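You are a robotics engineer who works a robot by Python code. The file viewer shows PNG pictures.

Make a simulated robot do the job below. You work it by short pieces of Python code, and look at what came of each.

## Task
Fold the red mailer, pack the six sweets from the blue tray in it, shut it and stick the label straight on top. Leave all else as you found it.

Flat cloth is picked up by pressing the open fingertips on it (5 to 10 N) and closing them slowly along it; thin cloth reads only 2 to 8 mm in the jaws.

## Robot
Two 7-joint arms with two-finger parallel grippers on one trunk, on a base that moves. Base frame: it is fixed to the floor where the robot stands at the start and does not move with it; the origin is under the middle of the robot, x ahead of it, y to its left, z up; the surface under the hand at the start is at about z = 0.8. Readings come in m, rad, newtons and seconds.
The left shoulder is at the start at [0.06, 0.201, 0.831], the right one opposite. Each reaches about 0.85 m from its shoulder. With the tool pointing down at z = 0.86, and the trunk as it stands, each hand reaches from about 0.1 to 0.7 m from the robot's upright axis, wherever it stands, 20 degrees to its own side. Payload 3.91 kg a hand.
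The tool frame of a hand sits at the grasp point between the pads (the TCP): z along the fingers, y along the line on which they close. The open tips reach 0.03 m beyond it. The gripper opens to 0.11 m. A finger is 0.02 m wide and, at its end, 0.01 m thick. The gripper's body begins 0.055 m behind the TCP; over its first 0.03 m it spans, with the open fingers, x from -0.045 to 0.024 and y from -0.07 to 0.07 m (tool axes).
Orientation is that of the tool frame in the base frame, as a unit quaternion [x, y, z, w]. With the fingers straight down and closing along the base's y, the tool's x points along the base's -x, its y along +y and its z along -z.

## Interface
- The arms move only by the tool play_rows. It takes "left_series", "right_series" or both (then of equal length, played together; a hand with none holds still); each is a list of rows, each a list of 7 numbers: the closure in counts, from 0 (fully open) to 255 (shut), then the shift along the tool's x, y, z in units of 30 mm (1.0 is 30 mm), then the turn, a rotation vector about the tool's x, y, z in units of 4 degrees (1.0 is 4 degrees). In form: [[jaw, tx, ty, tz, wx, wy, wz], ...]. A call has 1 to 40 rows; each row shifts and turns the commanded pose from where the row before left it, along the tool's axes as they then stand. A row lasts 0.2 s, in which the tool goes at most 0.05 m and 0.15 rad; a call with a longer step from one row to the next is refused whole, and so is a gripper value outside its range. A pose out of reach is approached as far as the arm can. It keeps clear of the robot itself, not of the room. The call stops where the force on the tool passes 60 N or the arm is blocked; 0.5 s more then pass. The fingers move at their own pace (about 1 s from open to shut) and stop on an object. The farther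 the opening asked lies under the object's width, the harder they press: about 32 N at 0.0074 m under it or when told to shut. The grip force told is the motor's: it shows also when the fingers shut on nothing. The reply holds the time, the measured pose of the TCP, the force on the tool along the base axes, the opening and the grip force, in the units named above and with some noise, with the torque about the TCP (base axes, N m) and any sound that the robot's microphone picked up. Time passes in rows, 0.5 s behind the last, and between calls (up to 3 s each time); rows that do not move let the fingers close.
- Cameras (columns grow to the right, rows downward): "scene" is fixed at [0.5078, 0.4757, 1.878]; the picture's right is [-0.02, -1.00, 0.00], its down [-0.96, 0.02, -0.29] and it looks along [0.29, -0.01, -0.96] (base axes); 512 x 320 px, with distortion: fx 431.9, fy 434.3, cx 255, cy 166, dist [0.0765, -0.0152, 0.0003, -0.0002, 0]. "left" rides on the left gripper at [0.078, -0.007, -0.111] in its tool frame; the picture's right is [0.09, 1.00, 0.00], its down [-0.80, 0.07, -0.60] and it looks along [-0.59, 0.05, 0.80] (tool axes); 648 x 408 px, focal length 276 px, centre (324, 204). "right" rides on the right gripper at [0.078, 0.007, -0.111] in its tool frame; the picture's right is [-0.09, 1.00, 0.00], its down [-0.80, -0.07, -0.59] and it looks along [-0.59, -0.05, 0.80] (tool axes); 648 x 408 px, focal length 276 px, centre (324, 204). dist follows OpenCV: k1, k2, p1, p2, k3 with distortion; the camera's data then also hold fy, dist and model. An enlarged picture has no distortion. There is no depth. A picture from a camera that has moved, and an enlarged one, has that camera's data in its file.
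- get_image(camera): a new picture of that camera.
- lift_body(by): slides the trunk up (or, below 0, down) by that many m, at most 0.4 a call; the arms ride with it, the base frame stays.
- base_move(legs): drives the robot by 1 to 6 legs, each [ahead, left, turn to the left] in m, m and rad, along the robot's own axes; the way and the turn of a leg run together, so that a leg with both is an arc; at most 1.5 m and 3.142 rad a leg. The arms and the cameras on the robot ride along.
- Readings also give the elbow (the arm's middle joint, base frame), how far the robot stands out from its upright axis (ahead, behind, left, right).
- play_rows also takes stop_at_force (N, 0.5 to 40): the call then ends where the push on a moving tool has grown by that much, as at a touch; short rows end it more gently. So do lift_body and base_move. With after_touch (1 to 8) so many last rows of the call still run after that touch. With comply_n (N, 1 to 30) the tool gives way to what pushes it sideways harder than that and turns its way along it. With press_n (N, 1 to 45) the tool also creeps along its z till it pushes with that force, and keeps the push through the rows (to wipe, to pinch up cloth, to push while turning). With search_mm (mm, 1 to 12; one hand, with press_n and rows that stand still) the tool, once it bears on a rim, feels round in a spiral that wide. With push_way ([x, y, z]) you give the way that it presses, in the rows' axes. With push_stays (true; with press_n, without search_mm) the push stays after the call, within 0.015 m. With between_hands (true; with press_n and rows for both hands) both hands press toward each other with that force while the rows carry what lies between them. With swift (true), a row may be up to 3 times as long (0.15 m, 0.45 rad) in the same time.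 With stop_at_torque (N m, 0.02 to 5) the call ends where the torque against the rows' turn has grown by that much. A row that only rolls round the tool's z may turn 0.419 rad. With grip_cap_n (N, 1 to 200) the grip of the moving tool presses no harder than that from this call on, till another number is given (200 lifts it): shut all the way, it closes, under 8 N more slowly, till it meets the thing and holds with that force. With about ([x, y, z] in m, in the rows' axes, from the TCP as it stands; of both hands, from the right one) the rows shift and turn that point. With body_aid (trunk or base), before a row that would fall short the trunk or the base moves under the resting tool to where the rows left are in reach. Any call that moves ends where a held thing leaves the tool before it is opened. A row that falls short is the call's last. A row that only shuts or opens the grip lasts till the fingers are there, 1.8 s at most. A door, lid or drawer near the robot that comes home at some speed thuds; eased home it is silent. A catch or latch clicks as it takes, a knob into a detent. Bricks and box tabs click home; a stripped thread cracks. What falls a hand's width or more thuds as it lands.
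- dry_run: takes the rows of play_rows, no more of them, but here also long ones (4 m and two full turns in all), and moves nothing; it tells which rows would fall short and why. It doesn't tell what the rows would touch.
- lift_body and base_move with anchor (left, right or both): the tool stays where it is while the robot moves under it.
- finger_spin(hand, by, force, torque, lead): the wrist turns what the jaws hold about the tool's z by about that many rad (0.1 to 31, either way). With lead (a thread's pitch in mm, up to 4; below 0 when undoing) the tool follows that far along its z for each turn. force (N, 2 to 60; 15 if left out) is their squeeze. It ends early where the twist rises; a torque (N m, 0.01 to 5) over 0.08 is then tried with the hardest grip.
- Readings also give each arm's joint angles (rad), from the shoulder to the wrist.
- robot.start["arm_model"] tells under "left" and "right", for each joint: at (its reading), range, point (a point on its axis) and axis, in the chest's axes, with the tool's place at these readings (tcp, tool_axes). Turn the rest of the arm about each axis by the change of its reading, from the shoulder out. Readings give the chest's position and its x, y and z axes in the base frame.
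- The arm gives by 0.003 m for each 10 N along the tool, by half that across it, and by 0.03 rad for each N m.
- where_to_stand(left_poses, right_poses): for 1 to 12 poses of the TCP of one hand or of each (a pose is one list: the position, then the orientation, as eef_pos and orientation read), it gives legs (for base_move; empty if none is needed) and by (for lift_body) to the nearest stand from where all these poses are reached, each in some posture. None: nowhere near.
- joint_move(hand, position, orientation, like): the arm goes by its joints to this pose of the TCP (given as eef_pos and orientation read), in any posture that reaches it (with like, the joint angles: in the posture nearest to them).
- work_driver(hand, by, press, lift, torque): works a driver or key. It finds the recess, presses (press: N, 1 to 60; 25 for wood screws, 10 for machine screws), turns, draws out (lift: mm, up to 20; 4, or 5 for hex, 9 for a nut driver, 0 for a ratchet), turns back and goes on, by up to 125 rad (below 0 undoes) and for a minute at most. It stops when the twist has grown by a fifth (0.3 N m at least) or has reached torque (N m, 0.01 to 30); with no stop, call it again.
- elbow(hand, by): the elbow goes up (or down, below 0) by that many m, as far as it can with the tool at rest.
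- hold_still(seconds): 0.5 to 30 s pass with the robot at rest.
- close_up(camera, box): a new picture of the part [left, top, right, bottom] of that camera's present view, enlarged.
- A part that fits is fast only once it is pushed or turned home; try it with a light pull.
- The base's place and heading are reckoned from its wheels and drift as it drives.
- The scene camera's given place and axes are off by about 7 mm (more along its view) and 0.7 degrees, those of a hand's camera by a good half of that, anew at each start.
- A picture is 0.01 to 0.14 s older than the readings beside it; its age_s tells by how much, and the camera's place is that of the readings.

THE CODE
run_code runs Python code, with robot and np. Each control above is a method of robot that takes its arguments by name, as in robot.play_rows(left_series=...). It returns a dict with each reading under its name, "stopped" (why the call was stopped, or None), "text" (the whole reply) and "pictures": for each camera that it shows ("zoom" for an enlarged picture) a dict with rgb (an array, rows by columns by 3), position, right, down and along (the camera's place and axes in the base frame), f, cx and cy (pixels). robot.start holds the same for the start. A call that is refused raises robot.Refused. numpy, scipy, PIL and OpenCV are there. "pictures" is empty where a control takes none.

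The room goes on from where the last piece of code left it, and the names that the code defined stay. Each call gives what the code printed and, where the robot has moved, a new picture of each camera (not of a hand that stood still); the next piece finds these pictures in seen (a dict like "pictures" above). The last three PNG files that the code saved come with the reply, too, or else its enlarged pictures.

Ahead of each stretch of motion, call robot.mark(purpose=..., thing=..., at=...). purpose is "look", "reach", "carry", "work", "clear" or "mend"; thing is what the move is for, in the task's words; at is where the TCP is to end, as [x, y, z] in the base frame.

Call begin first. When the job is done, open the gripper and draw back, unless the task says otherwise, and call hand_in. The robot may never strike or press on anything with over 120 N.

Request:
begin()

```text
The code runs in /workdir/runs/start0.
t: 0.0
left_eef_pos: [0.3241, 0.4395, 0.9644]
left_orientation: [0.0, 1.0, 0.0, -0.001]
left_contact_force: [-0.3, 0.1, -0.1]
left_wrist_torque: [-0.01, -0.01, 0.0]
left_finger_gap: 0.11
left_grip_force: 0.2
left_joint angles: [0.354, -0.066, -0.03, 1.436, -0.326, 1.634, -0.428]
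left_elbow: [0.0371, 0.3105, 1.1508]
right_eef_pos: [0.4454, 0.0186, 1.0105]
right_orientation: [0.001, 1.0, -0.001, 0.0]
right_contact_force: [0.6, -0.4, 0.3]
right_wrist_torque: [-0.02, -0.03, 0.0]
right_finger_gap: 0.1101
right_grip_force: 0.0
right_joint angles: [-0.817, 0.635, -0.202, 0.894, -0.164, 1.831, 0.614]
right_elbow: [0.1969, -0.1558, 1.1381]
trunk travel left (down, up): [-0.275, 0.315]
robot x, y, heading: [-0.0003, -0.0003, -0.003]
stands out: [0.497, 0.287, 0.51, 0.298]
chest position: [0.0009, 0.0011, 0.8307]
chest axes: [[1.0, 0.0, -0.0013], [0.0, 1.0, -0.001], [0.0013, 0.001, 1.0]]
at 0 s; pictures: scene, right, left
```

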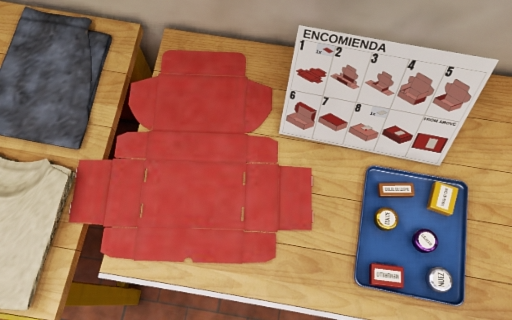

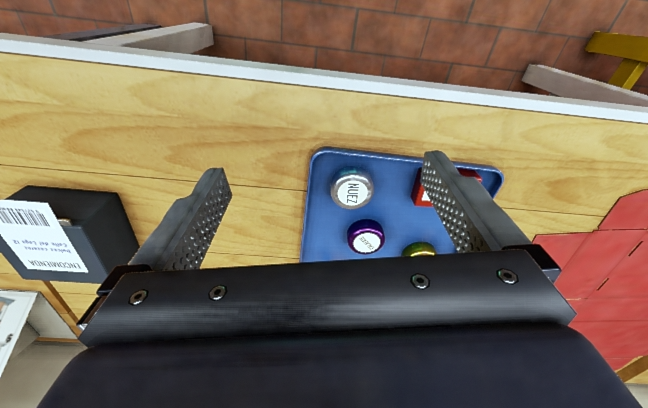

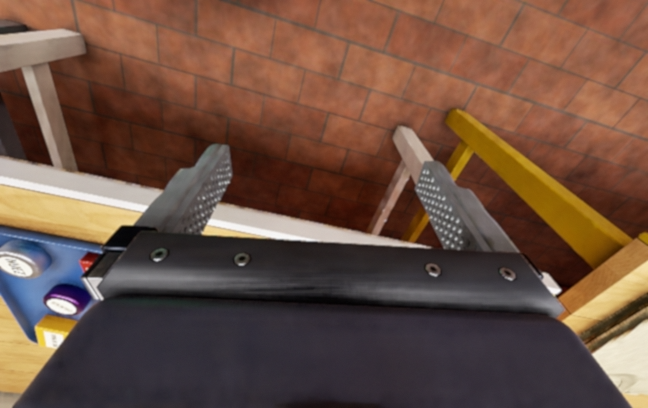

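```python
import cv2
from PIL import Image
print(robot.start.keys())
print(robot.start['text'] if 'text' in robot.start else '')
for k,v in robot.start['pictures'].items():
    print(k,{a:b for a,b in v.items() if a!='rgb'})
print(robot.start['arm_model'])
def save(p,name): Image.fromarray(p['rgb']).save(name)
z=robot.close_up(camera='scene',box=[270,15,505,175]); p=z['pictures']['zoom']; print(p['rgb'].shape); save(p,'instr.png')
z=robot.close_up(camera='scene',box=[55,40,330,275]); p=z['pictures']['zoom']; save(p,'blank.png'); blankpic=p
z=robot.close_up(camera='scene',box=[330,150,490,315]); p=z['pictures']['zoom']; save(p,'tray.png'); traypic=p
print({a:b for a,b in p.items() if a!='rgb'})
```

```text
dict_keys(['stopped', 'text', 't', 'left_eef_pos', 'left_orientation', 'left_contact_force', 'left_wrist_torque', 'left_finger_gap', 'left_grip_force', 'left_joint angles', 'left_elbow', 'right_eef_pos', 'right_orientation', 'right_contact_force', 'right_wrist_torque', 'right_finger_gap', 'right_grip_force', 'right_joint angles', 'right_elbow', 'trunk travel left (down, up)', 'robot x, y, heading', 'stands out', 'chest position', 'chest axes', 'pictures', 'arm_model'])
t: 0.0
left_eef_pos: [0.3241, 0.4395, 0.9644]
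left_orientation: [0.0, 1.0, 0.0, -0.001]
left_contact_force: [-0.3, 0.1, -0.1]
left_wrist_torque: [-0.01, -0.01, 0.0]
left_finger_gap: 0.11
left_grip_force: 0.2
left_joint angles: [0.354, -0.066, -0.03, 1.436, -0.326, 1.634, -0.428]
left_elbow: [0.0371, 0.3105, 1.1508]
right_eef_pos: [0.4454, 0.0186, 1.0105]
right_orientation: [0.001, 1.0, -0.001, 0.0]
right_contact_force: [0.6, -0.4, 0.3]
right_wrist_torque: [-0.02, -0.03, 0.0]
right_finger_gap: 0.1101
right_grip_force: 0.0
right_joint angles: [-0.817, 0.635, -0.202, 0.894, -0.164, 1.831, 0.614]
right_elbow: [0.1969, -0.1558, 1.1381]
trunk travel left (down, up): [-0.275, 0.315]
robot x, y, heading: [-0.0003, -0.0003, -0.003]
stands out: [0.497, 0.287, 0.51, 0.298]
chest position: [0.0009, 0.0011, 0.8307]
chest axes: [[1.0, 0.0, -0.0013], [0.0, 1.0, -0.001], [0.0013, 0.001, 1.0]]
scene {'position': array([0.5078, 0.4757, 1.878 ]), 'right': array([-0.0224, -0.9997,  0.    ]), 'down': array([-0.9555,  0.0214, -0.2941]), 'along': array([ 0.294 , -0.0066, -0.9558]), 'f': 431.9, 'cx': 255.0, 'cy': 166.0, 'fy': 434.3, 'dist': array([ 0.0765, -0.0152,  0.0003, -0.0002,  0.    ]), 'model': 'radial', 'age_s': 0.075}
right {'position': array([0.3677, 0.0265, 1.1232]), 'right': array([0.0855, 0.9963, 0.001 ]), 'down': array([ 0.8026, -0.0694,  0.5925]), 'along': array([ 0.5904, -0.0498, -0.8056]), 'f': 275.6, 'cx': 324.0, 'cy': 204.0, 'age_s': 0.029}
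left {'position': array([0.2462, 0.4325, 1.075 ]), 'right': array([-0.0857,  0.9963, -0.0015]), 'down': array([0.8006, 0.0697, 0.5952]), 'along': array([ 0.5932,  0.0497, -0.8035]), 'f': 275.6, 'cx': 324.0, 'cy': 204.0, 'age_s': 0.036}
{'left': {'at': [0.3543, -0.0665, -0.02932, 1.43553, -0.32603, 1.63293, -0.42708], 'range': [[-2.25147, 2.25147], [-1.46608, 2.05949], [-2.56563, 2.56563], [0.03491, 2.6529], [-2.86234, 2.86234], [-2.00713, 2.00713], [-3.00197, 3.00197]], 'point': [[0.0591, 0.1455, -0.1507], [0.0589, 0.2006, 0.0005], [0.0524, 0.233, 0.0964], [0.0374, 0.3086, 0.3201], [0.1281, 0.3498, 0.3265], [0.3208, 0.4375, 0.34], [0.3209, 0.4376, 0.27]], 'axis': [[-0.0013, 0.3419, 0.9397], [-0.3466, 0.8813, -0.3212], [0.0635, -0.3195, -0.9455], [-0.3738, 0.8708, -0.3194], [-0.9083, -0.4133, -0.064], [-0.4142, 0.9102, 0.0002], [-0.0017, -0.001, 1.0]], 'slides': [False, False, False, False, False, False, False], 'tcp': [0.3212, 0.4377, 0.135], 'tool_axes': [[-1.0, -0.0001, -0.0017], [-0.0001, 1.0, 0.001], [0.0017, 0.001, -1.0]]}, 'right': {'at': [-0.81664, 0.63617, -0.20193, 0.89343, -0.16476, 1.83102, 0.61488], 'range': [[-2.25147, 2.25147], [-1.46608, 2.05949], [-2.56563, 2.56563], [0.03491, 2.6529], [-2.86234, 2.86234], [-2.00713, 2.00713], [-3.00197, 3.00197]], 'point': [[0.0591, -0.1469, -0.151], [0.0589, -0.2023, 0.0001], [0.1, -0.1891, 0.0918], [0.196, -0.1583, 0.3059], [0.2747, -0.1027, 0.3318], [0.4421, 0.0155, 0.3868], [0.4422, 0.0156, 0.3168]], 'axis': [[0.0013, 0.3439, -0.939], [-0.7292, 0.6429, 0.2344], [0.4055, 0.13, 0.9048], [-0.6039, 0.7812, 0.1584], [0.7889, 0.5573, 0.2591], [-0.577, 0.8168, 0.0], [0.0016, 0.0011, -1.0]], 'slides': [False, False, False, False, False, False, False], 'tcp': [0.4424, 0.0158, 0.1818], 'tool_axes': [[-1.0, 0.0, -0.0016], [0.0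, 1.0, 0.0011], [0.0016, 0.0011, -1.0]]}}
(320, 512, 3)
{'position': array([0.5078, 0.4757, 1.878 ]), 'right': array([-0.0224, -0.9997,  0.    ]), 'down': array([-0.9555,  0.0214, -0.2941]), 'along': array([ 0.294 , -0.0066, -0.9558]), 'f': 850.9, 'cx': -3.5, 'cy': 31.2, 'age_s': 0.075}
at 0 s; pictures: instr.png, blank.png, tray.png
```

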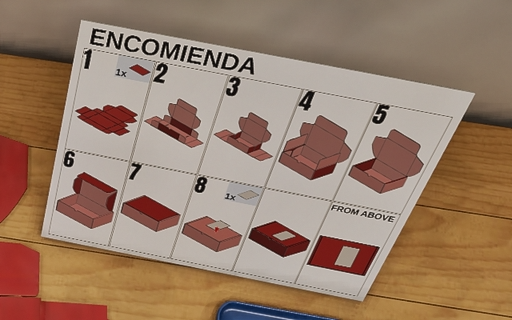

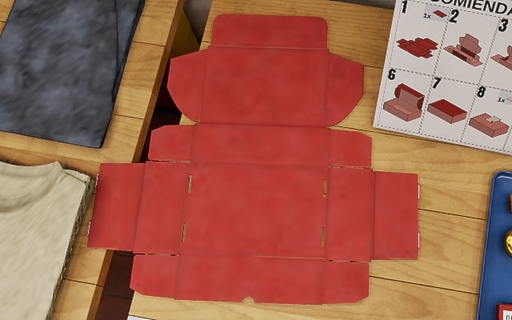

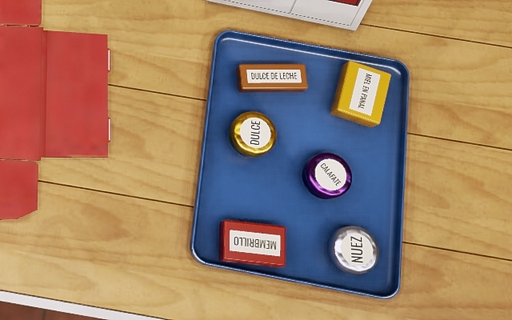

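```python
def zoom(cam,box,name=None,scale=2):
    p=robot.close_up(camera=cam,box=box)['pictures']['zoom']
    if name:
        im=Image.fromarray(p['rgb']); im=im.resize((im.width*scale,im.height*scale),Image.LANCZOS); im.save(name)
    return p
ims=[]
def grid(boxes,name,cam='scene',cols=2):
    ps=[zoom(cam,b) for b in boxes]
    h,w=ps[0]['rgb'].shape[:2]
    rows=(len(ps)+cols-1)//cols
    G=np.zeros((h*rows,w*cols,3),np.uint8)
    for i,p in enumerate(ps):
        G[(i//cols)*h:(i//cols+1)*h,(i%cols)*w:(i%cols+1)*w]=p['rgb']
    Image.fromarray(G).resize((int(w*cols*1.5),int(h*rows*1.5)),Image.LANCZOS).save(name)
    return ps
grid([[290,42,370,98],[325,48,405,104],[385,62,475,118],[280,95,360,145]],'i1.png')
grid([[340,100,420,155],[385,110,465,168],[330,58,364,92],[362,64,398,100]],'i2.png')
```

```text
at 0 s; pictures: i1.png, i2.png
```

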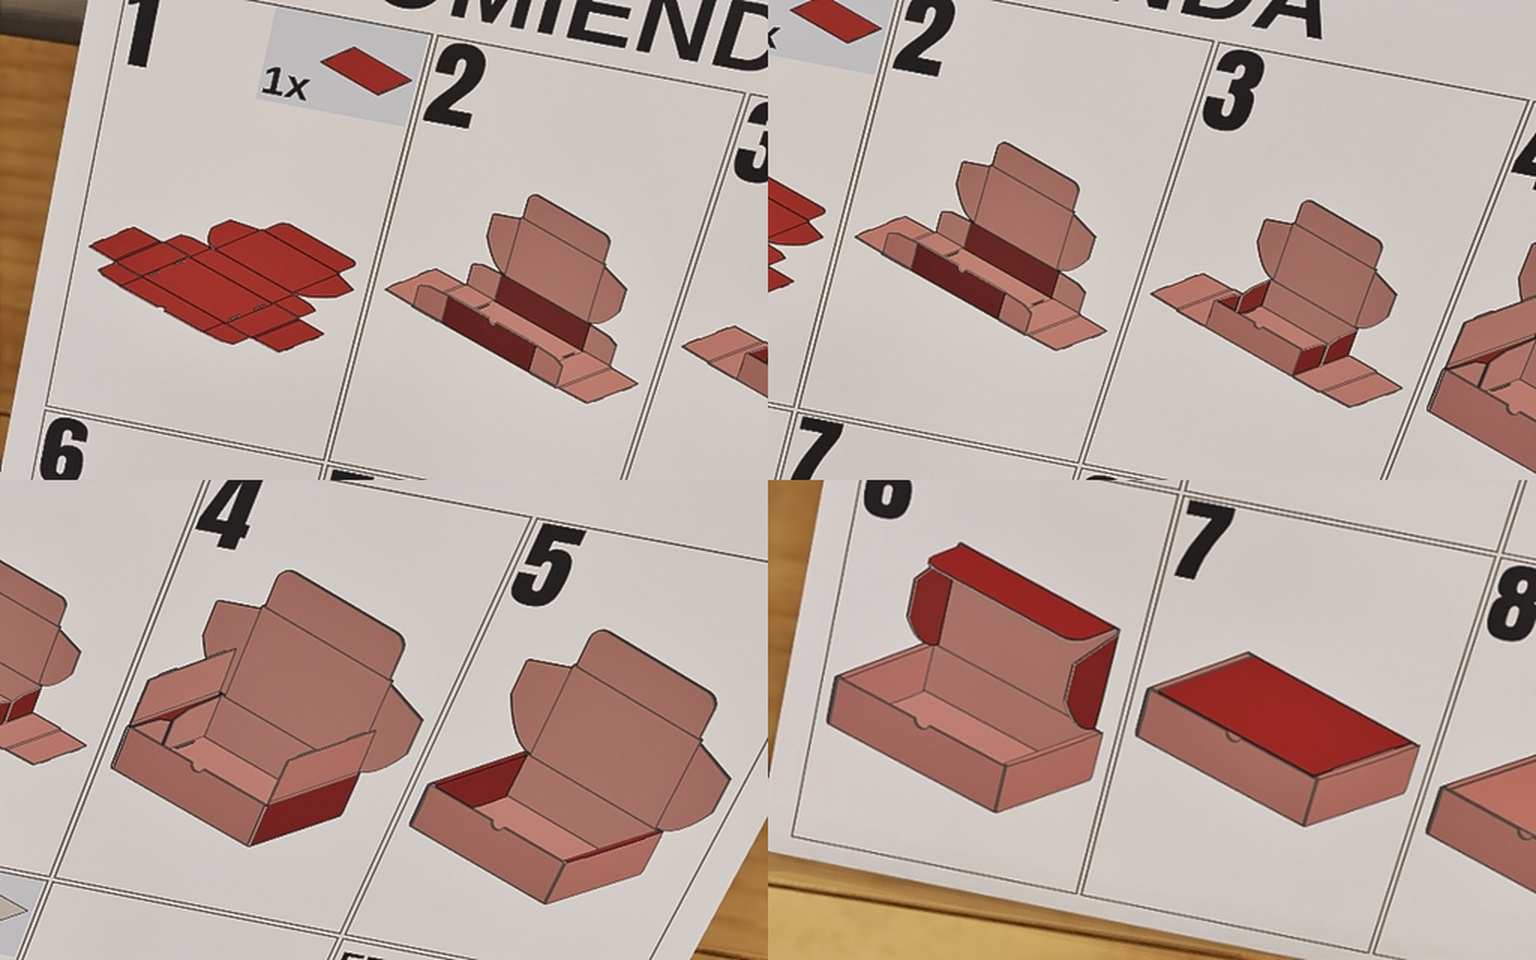

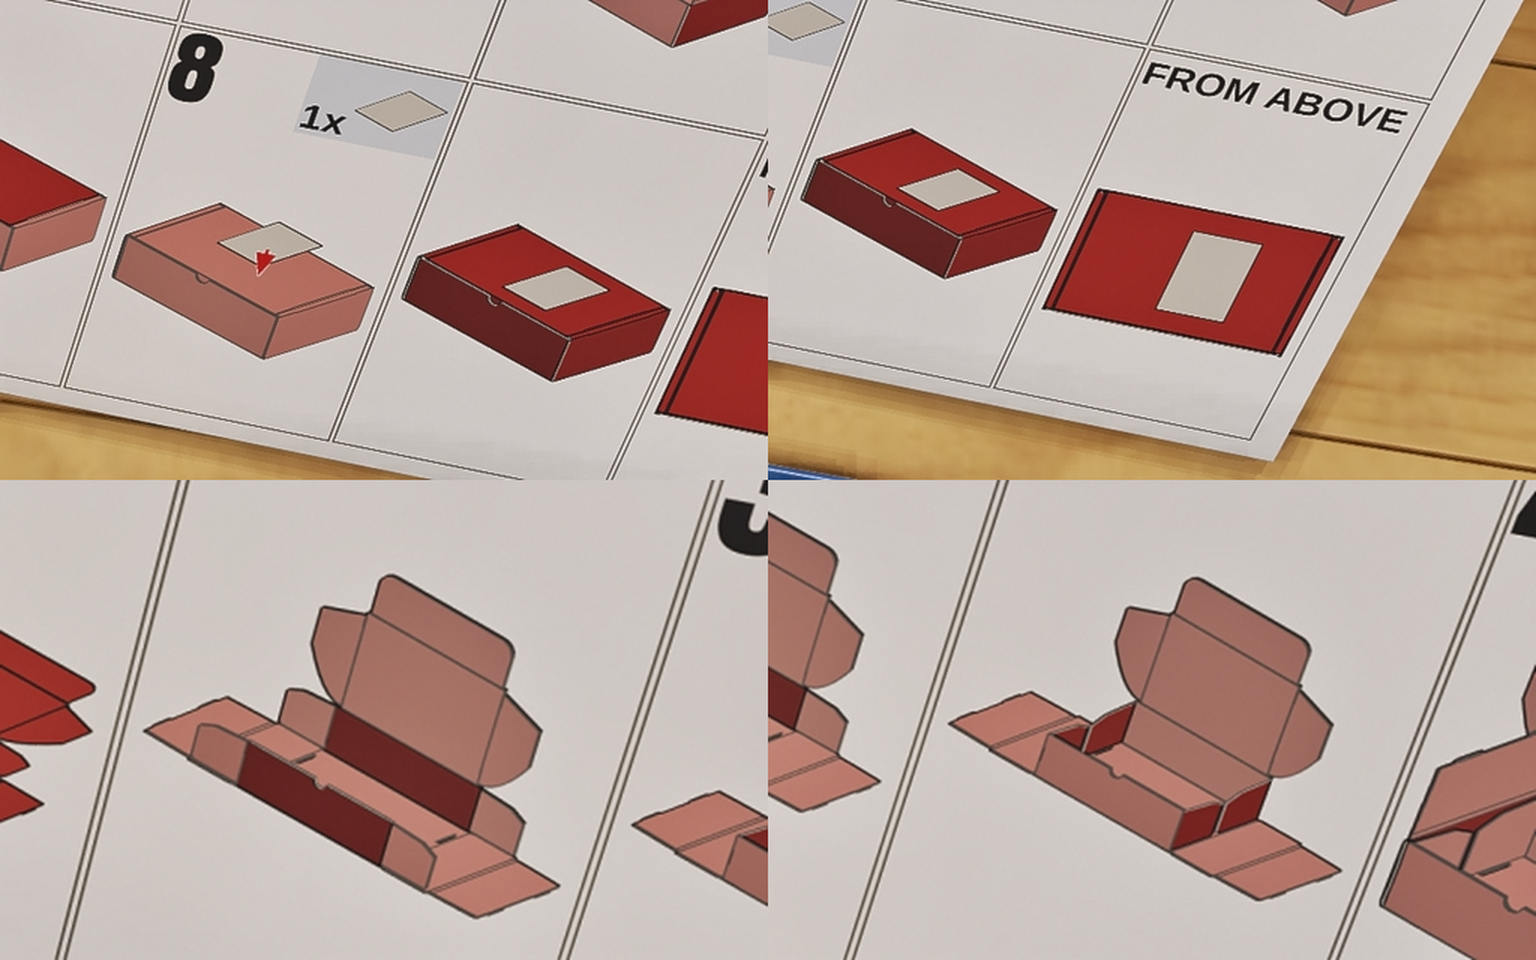

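```python
bp=grid([[120,42,216,102],[190,42,286,102],[110,100,206,160],[200,100,296,160]],'b1.png')
bp2=grid([[62,148,174,218],[215,148,327,218],[62,205,174,275],[180,205,292,275]],'b2.png')
lp=grid([[0,170,170,290],[290,130,520,275],[500,170,648,380],[0,270,140,408]],'b3.png',cam='right')
```

```text
at 0 s; pictures: b1.png, b2.png, b3.png
```

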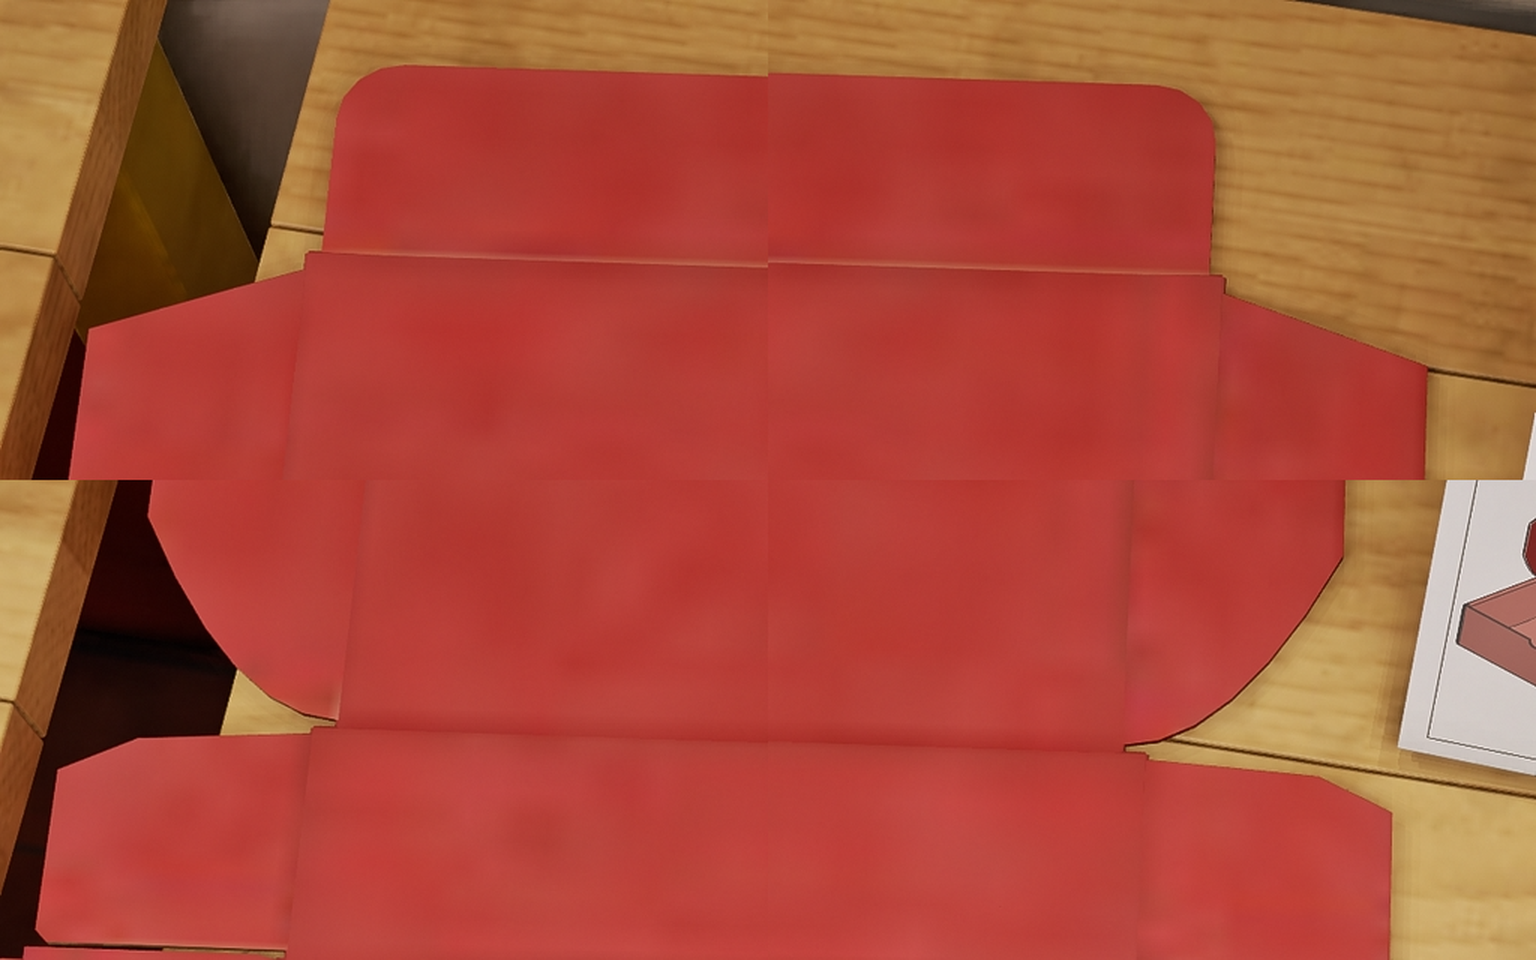

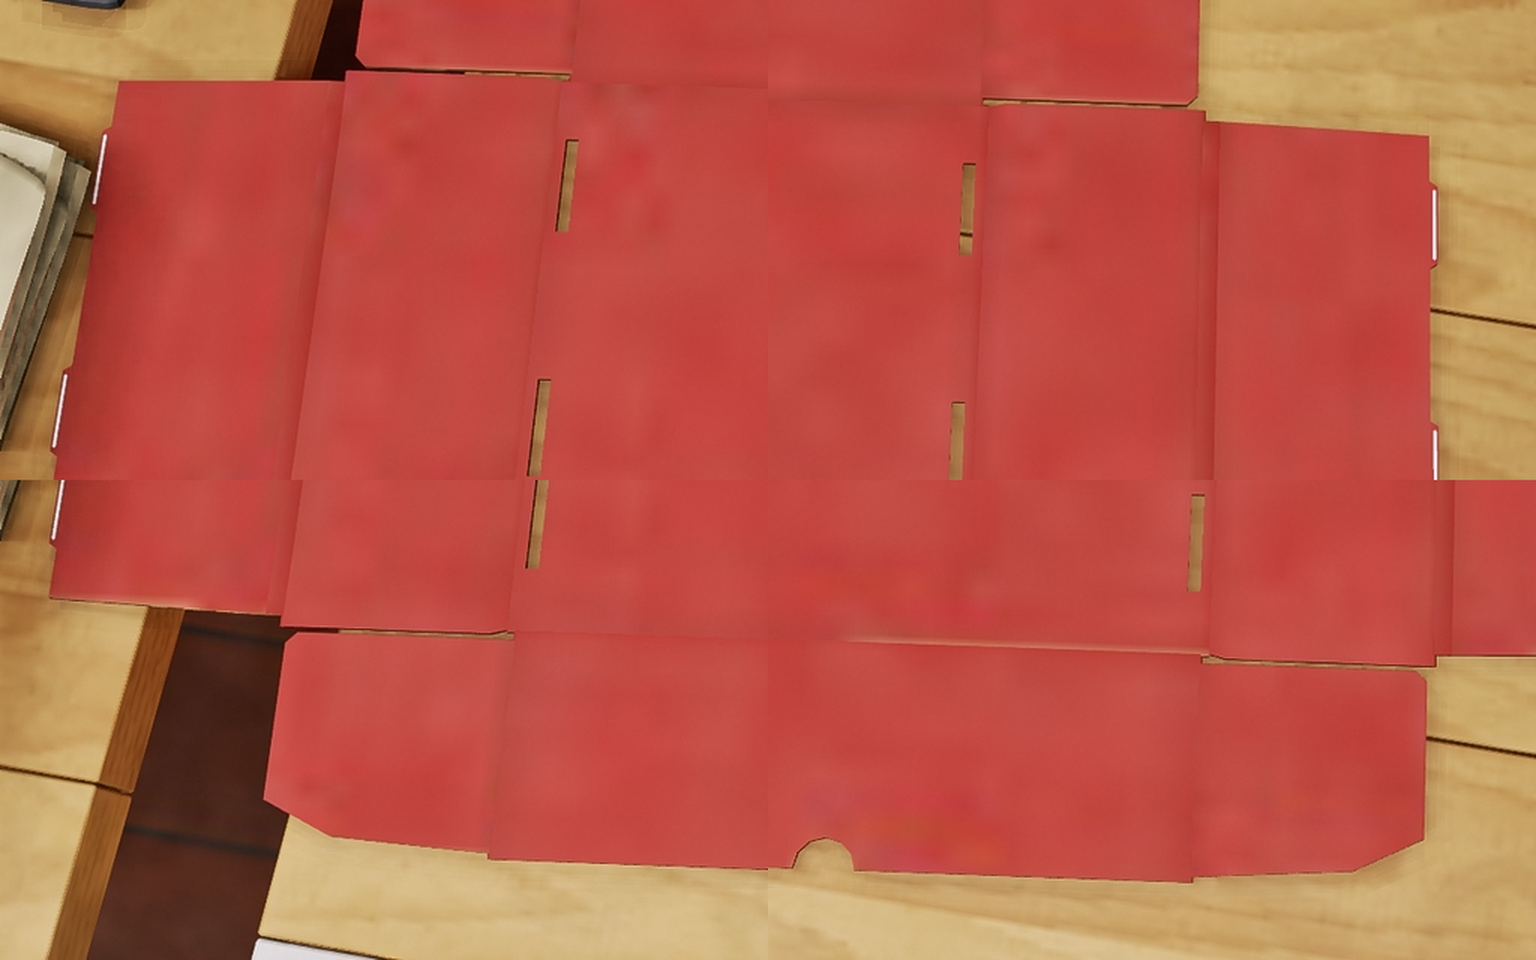

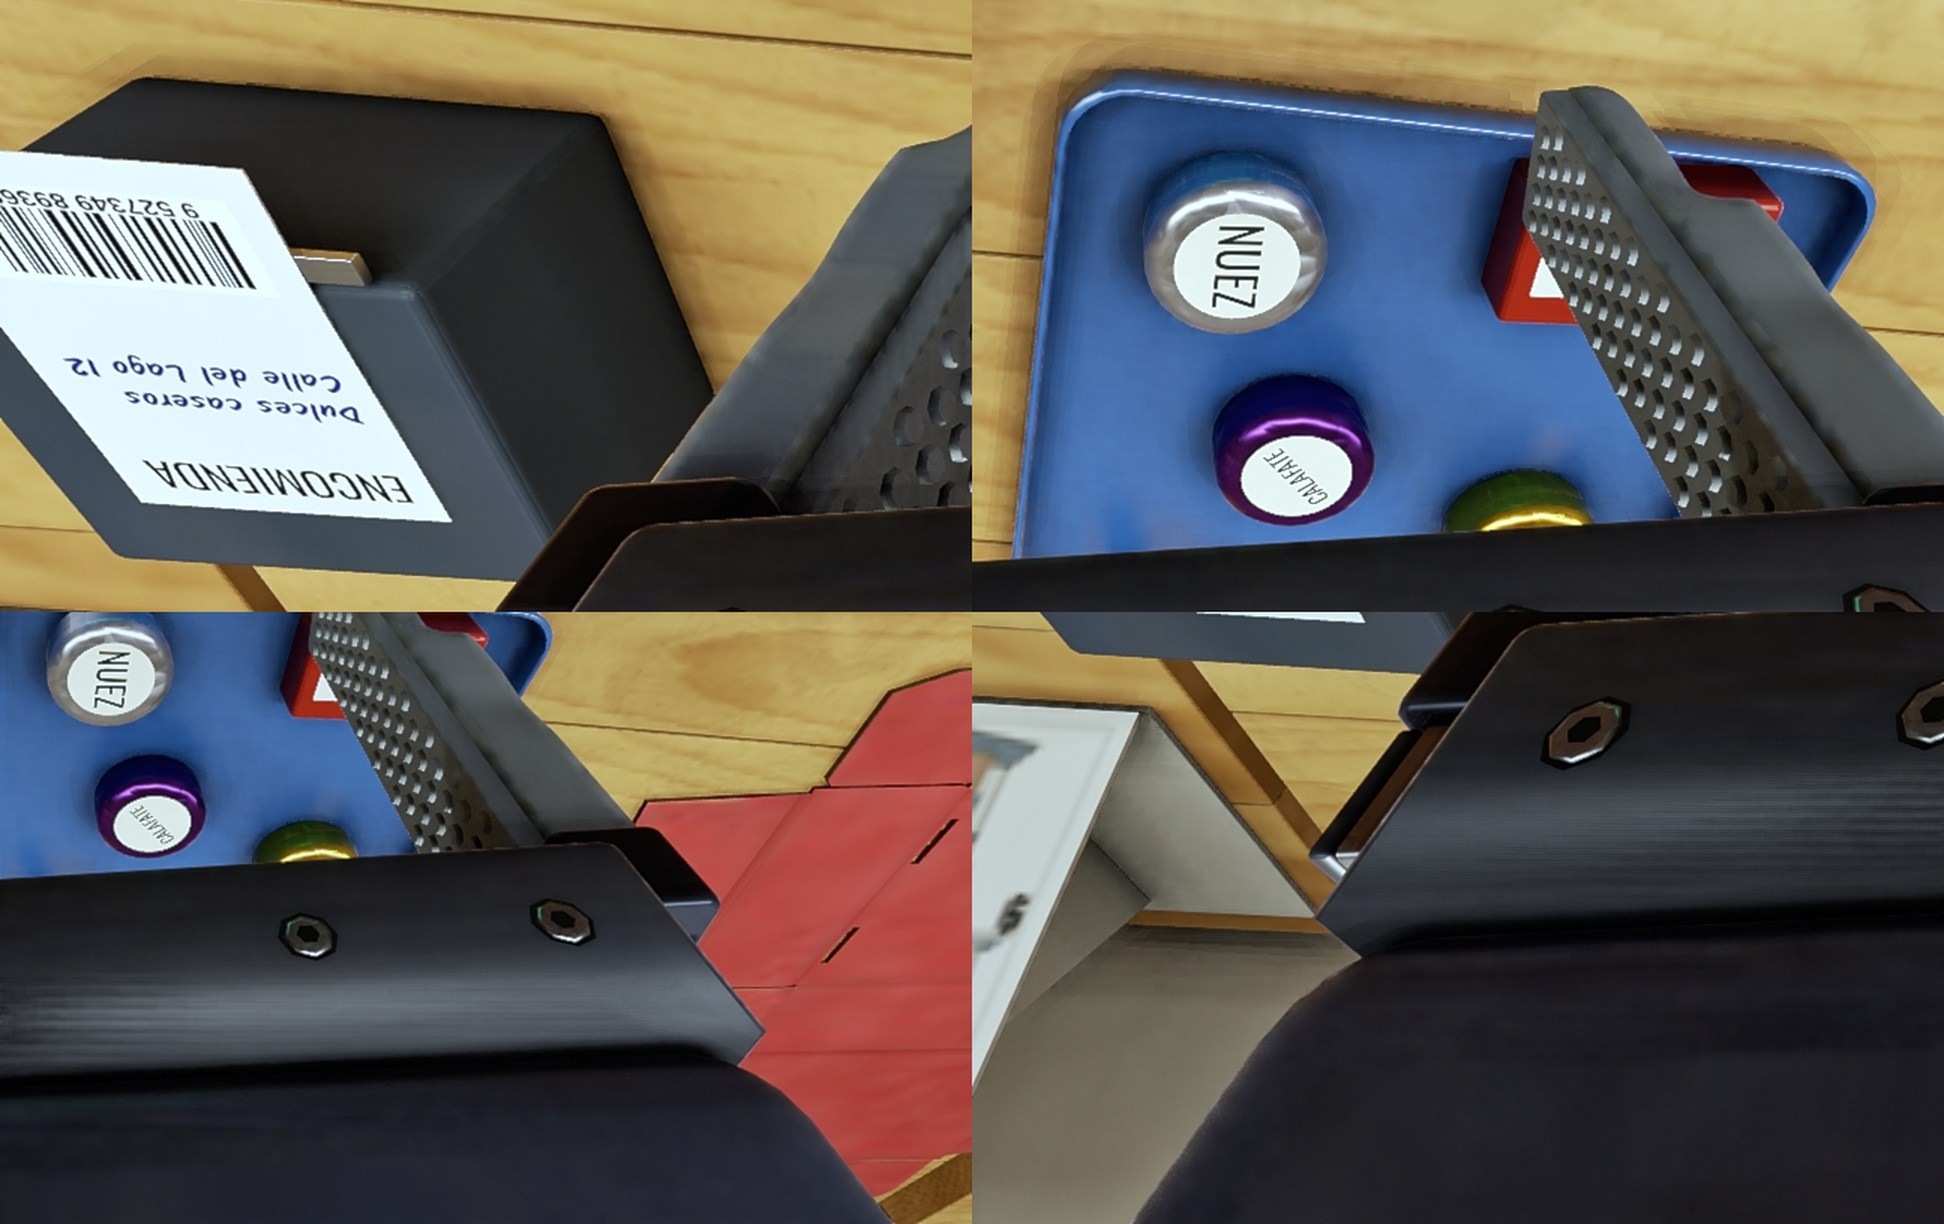

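```python
from scipy.spatial.transform import Rotation as Rot
def proj(p,X):
    X=np.asarray(X,float); d=X-p['position']
    x=d@p['right']; y=d@p['down']; z=d@p['along']
    u=x/z; v=y/z
    if p.get('dist') is not None and 'dist' in p:
        k1,k2,p1,p2,k3=p['dist']; r2=u*u+v*v; s=1+k1*r2+k2*r2*r2+k3*r2**3
        u,v=u*s+2*p1*u*v+p2*(r2+2*u*u), v*s+p1*(r2+2*v*v)+2*p2*u*v
    return np.stack([p['cx']+p['f']*u,p['cy']+p.get('fy',p['f'])*v],-1)
def ray(p,u,v):
    if 'dist' in p:
        K=np.array([[p['f'],0,p['cx']],[0,p.get('fy',p['f']),p['cy']],[0,0,1]])
        a,b=cv2.undistortPoints(np.array([[[u,v]]],float),K,np.array(p['dist']))[0,0]
    else: a,b=(u-p['cx'])/p['f'],(v-p['cy'])/p['f']
    d=p['along']+a*p['right']+b*p['down']; return d/np.linalg.norm(d)
def onz(p,u,v,z=0.8):
    d=ray(p,u,v); return p['position']+d*(z-p['position'][2])/d[2]
def tiles(cam,box,nx,ny):
    l,t,r,b=box; ps=[]
    for i in range(nx):
        for j in range(ny):
            w=(r-l)/nx; h=(b-t)/ny
            ps.append(zoom(cam,[max(0,l+i*w-3),max(0,t+j*h-3),min(l+(i+1)*w+3,512 if cam=='scene' else 648),min(t+(j+1)*h+3,320 if cam=='scene' else 408)]))
    return ps
def ortho(ps,x0,x1,y0,y1,z,res,name=None,gridstep=0.05):
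    # image: up=+x, left=+y
    xs=np.arange(x1,x0,-res); ys=np.arange(y1,y0,-res)
    X,Y=np.meshgrid(xs,ys,indexing='ij'); P=np.stack([X,Y,np.full_like(X,z)],-1)
    out=np.zeros(X.shape+(3,),np.uint8)
    for p in ps:
        uv=proj(p,P).astype(np.float32); h,w=p['rgb'].shape[:2]
        m=(uv[...,0]>1)&(uv[...,0]<w-2)&(uv[...,1]>1)&(uv[...,1]<h-2)&((P-p['position'])@p['along']>0)
        im=cv2.remap(p['rgb'],uv[...,0],uv[...,1],cv2.INTER_LINEAR); out[m]=im[m]
    raw=out.copy()
    if gridstep:
        for x in np.arange(np.ceil(x0/gridstep)*gridstep,x1,gridstep):
            r=int(round((x1-x)/res)); cv2.line(out,(0,r),(14,r),(0,255,255),1); cv2.putText(out,'%.2f'%x,(16,r+4),0,0.4,(0,255,255),1)
            for y in np.arange(np.ceil(y0/gridstep)*gridstep,y1,gridstep):
                c=int(round((y1-y)/res)); cv2.drawMarker(out,(c,r),(0,255,255),cv2.MARKER_CROSS,5,1)
        for y in np.arange(np.ceil(y0/gridstep)*gridstep,y1,gridstep):
            c=int(round((y1-y)/res)); cv2.putText(out,'%.2f'%y,(c-14,12),0,0.4,(0,255,255),1)
    if name: Image.fromarray(out).save(name)
    return raw
T0=tiles('scene',[0,0,512,320],4,4)
o=ortho(T0,0.42,1.25,-0.2,1.1,0.8,0.001,'o1.png')
o2=ortho(T0,0.52,1.2,0.28,0.98,0.8,0.0005,'o2.png')
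```

```text
at 0 s; pictures: o1.png, o2.png
```

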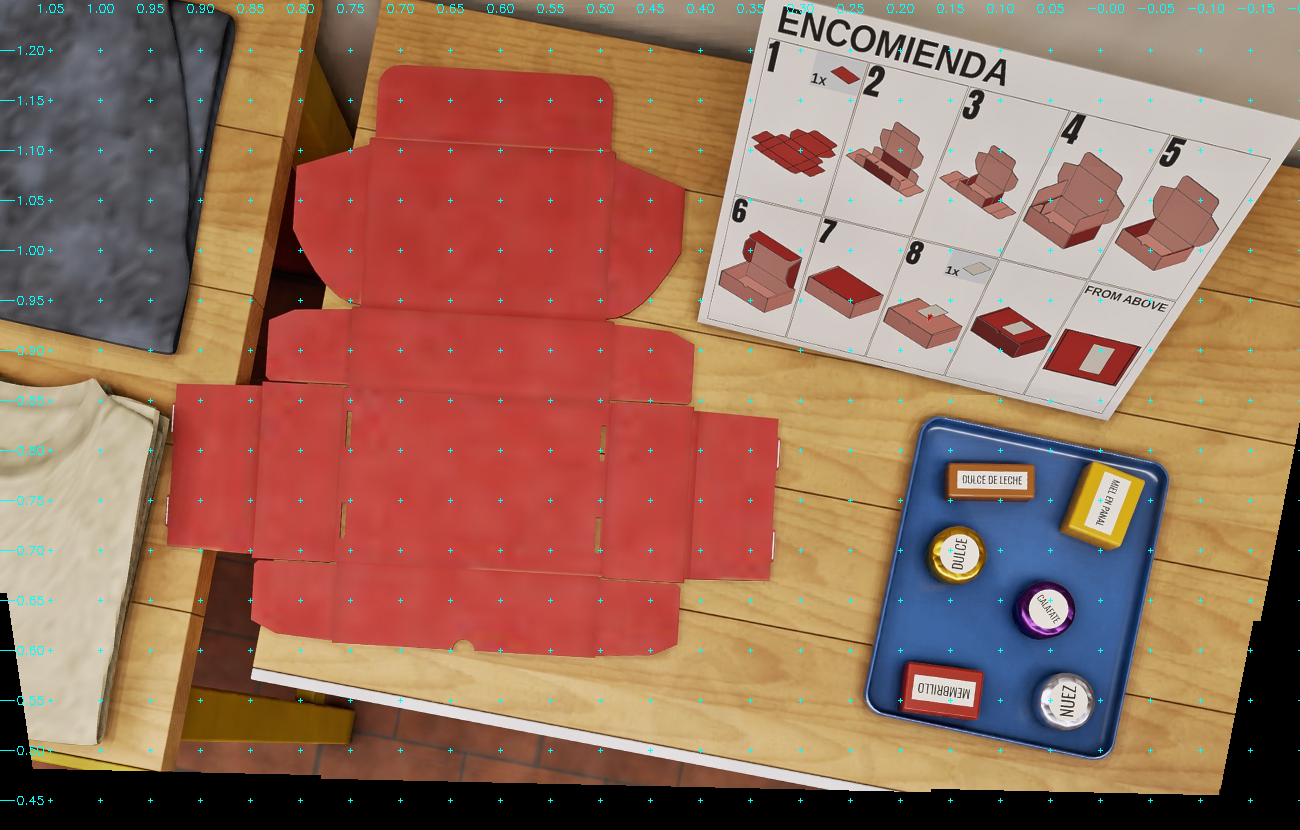

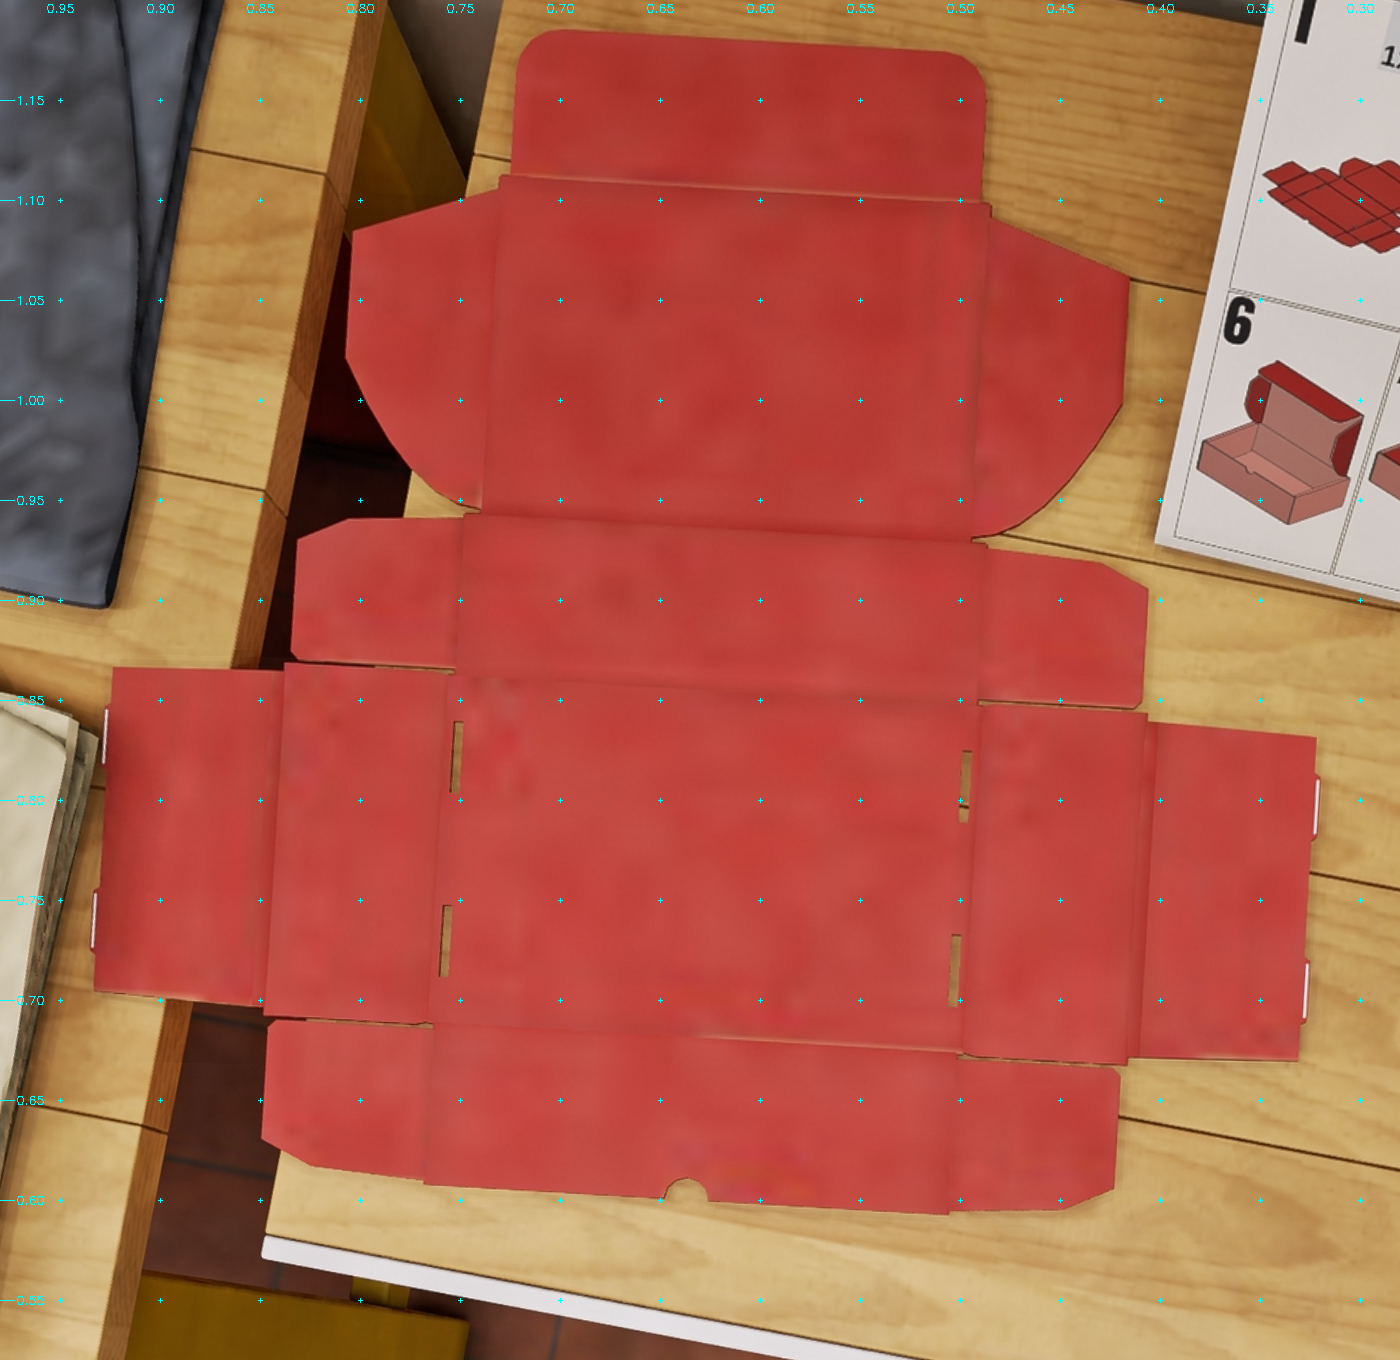

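```python
rp=grid([[520,180,648,262],[540,240,648,310],[590,180,648,220],[525,222,585,260]],'r1.png',cam='right')
TR=tiles('right',[0,0,648,408],4,4)
o=ortho(TR,0.30,1.1,-0.5,0.7,0.8,0.001,'o3.png')
TL=tiles('left',[0,0,648,408],4,4)
o=ortho(TL,-0.1,1.1,-0.2,1.4,0.8,0.0015,'o4.png',gridstep=0.1)
```

```text
at 0 s; pictures: r1.png, o3.png, o4.png
```

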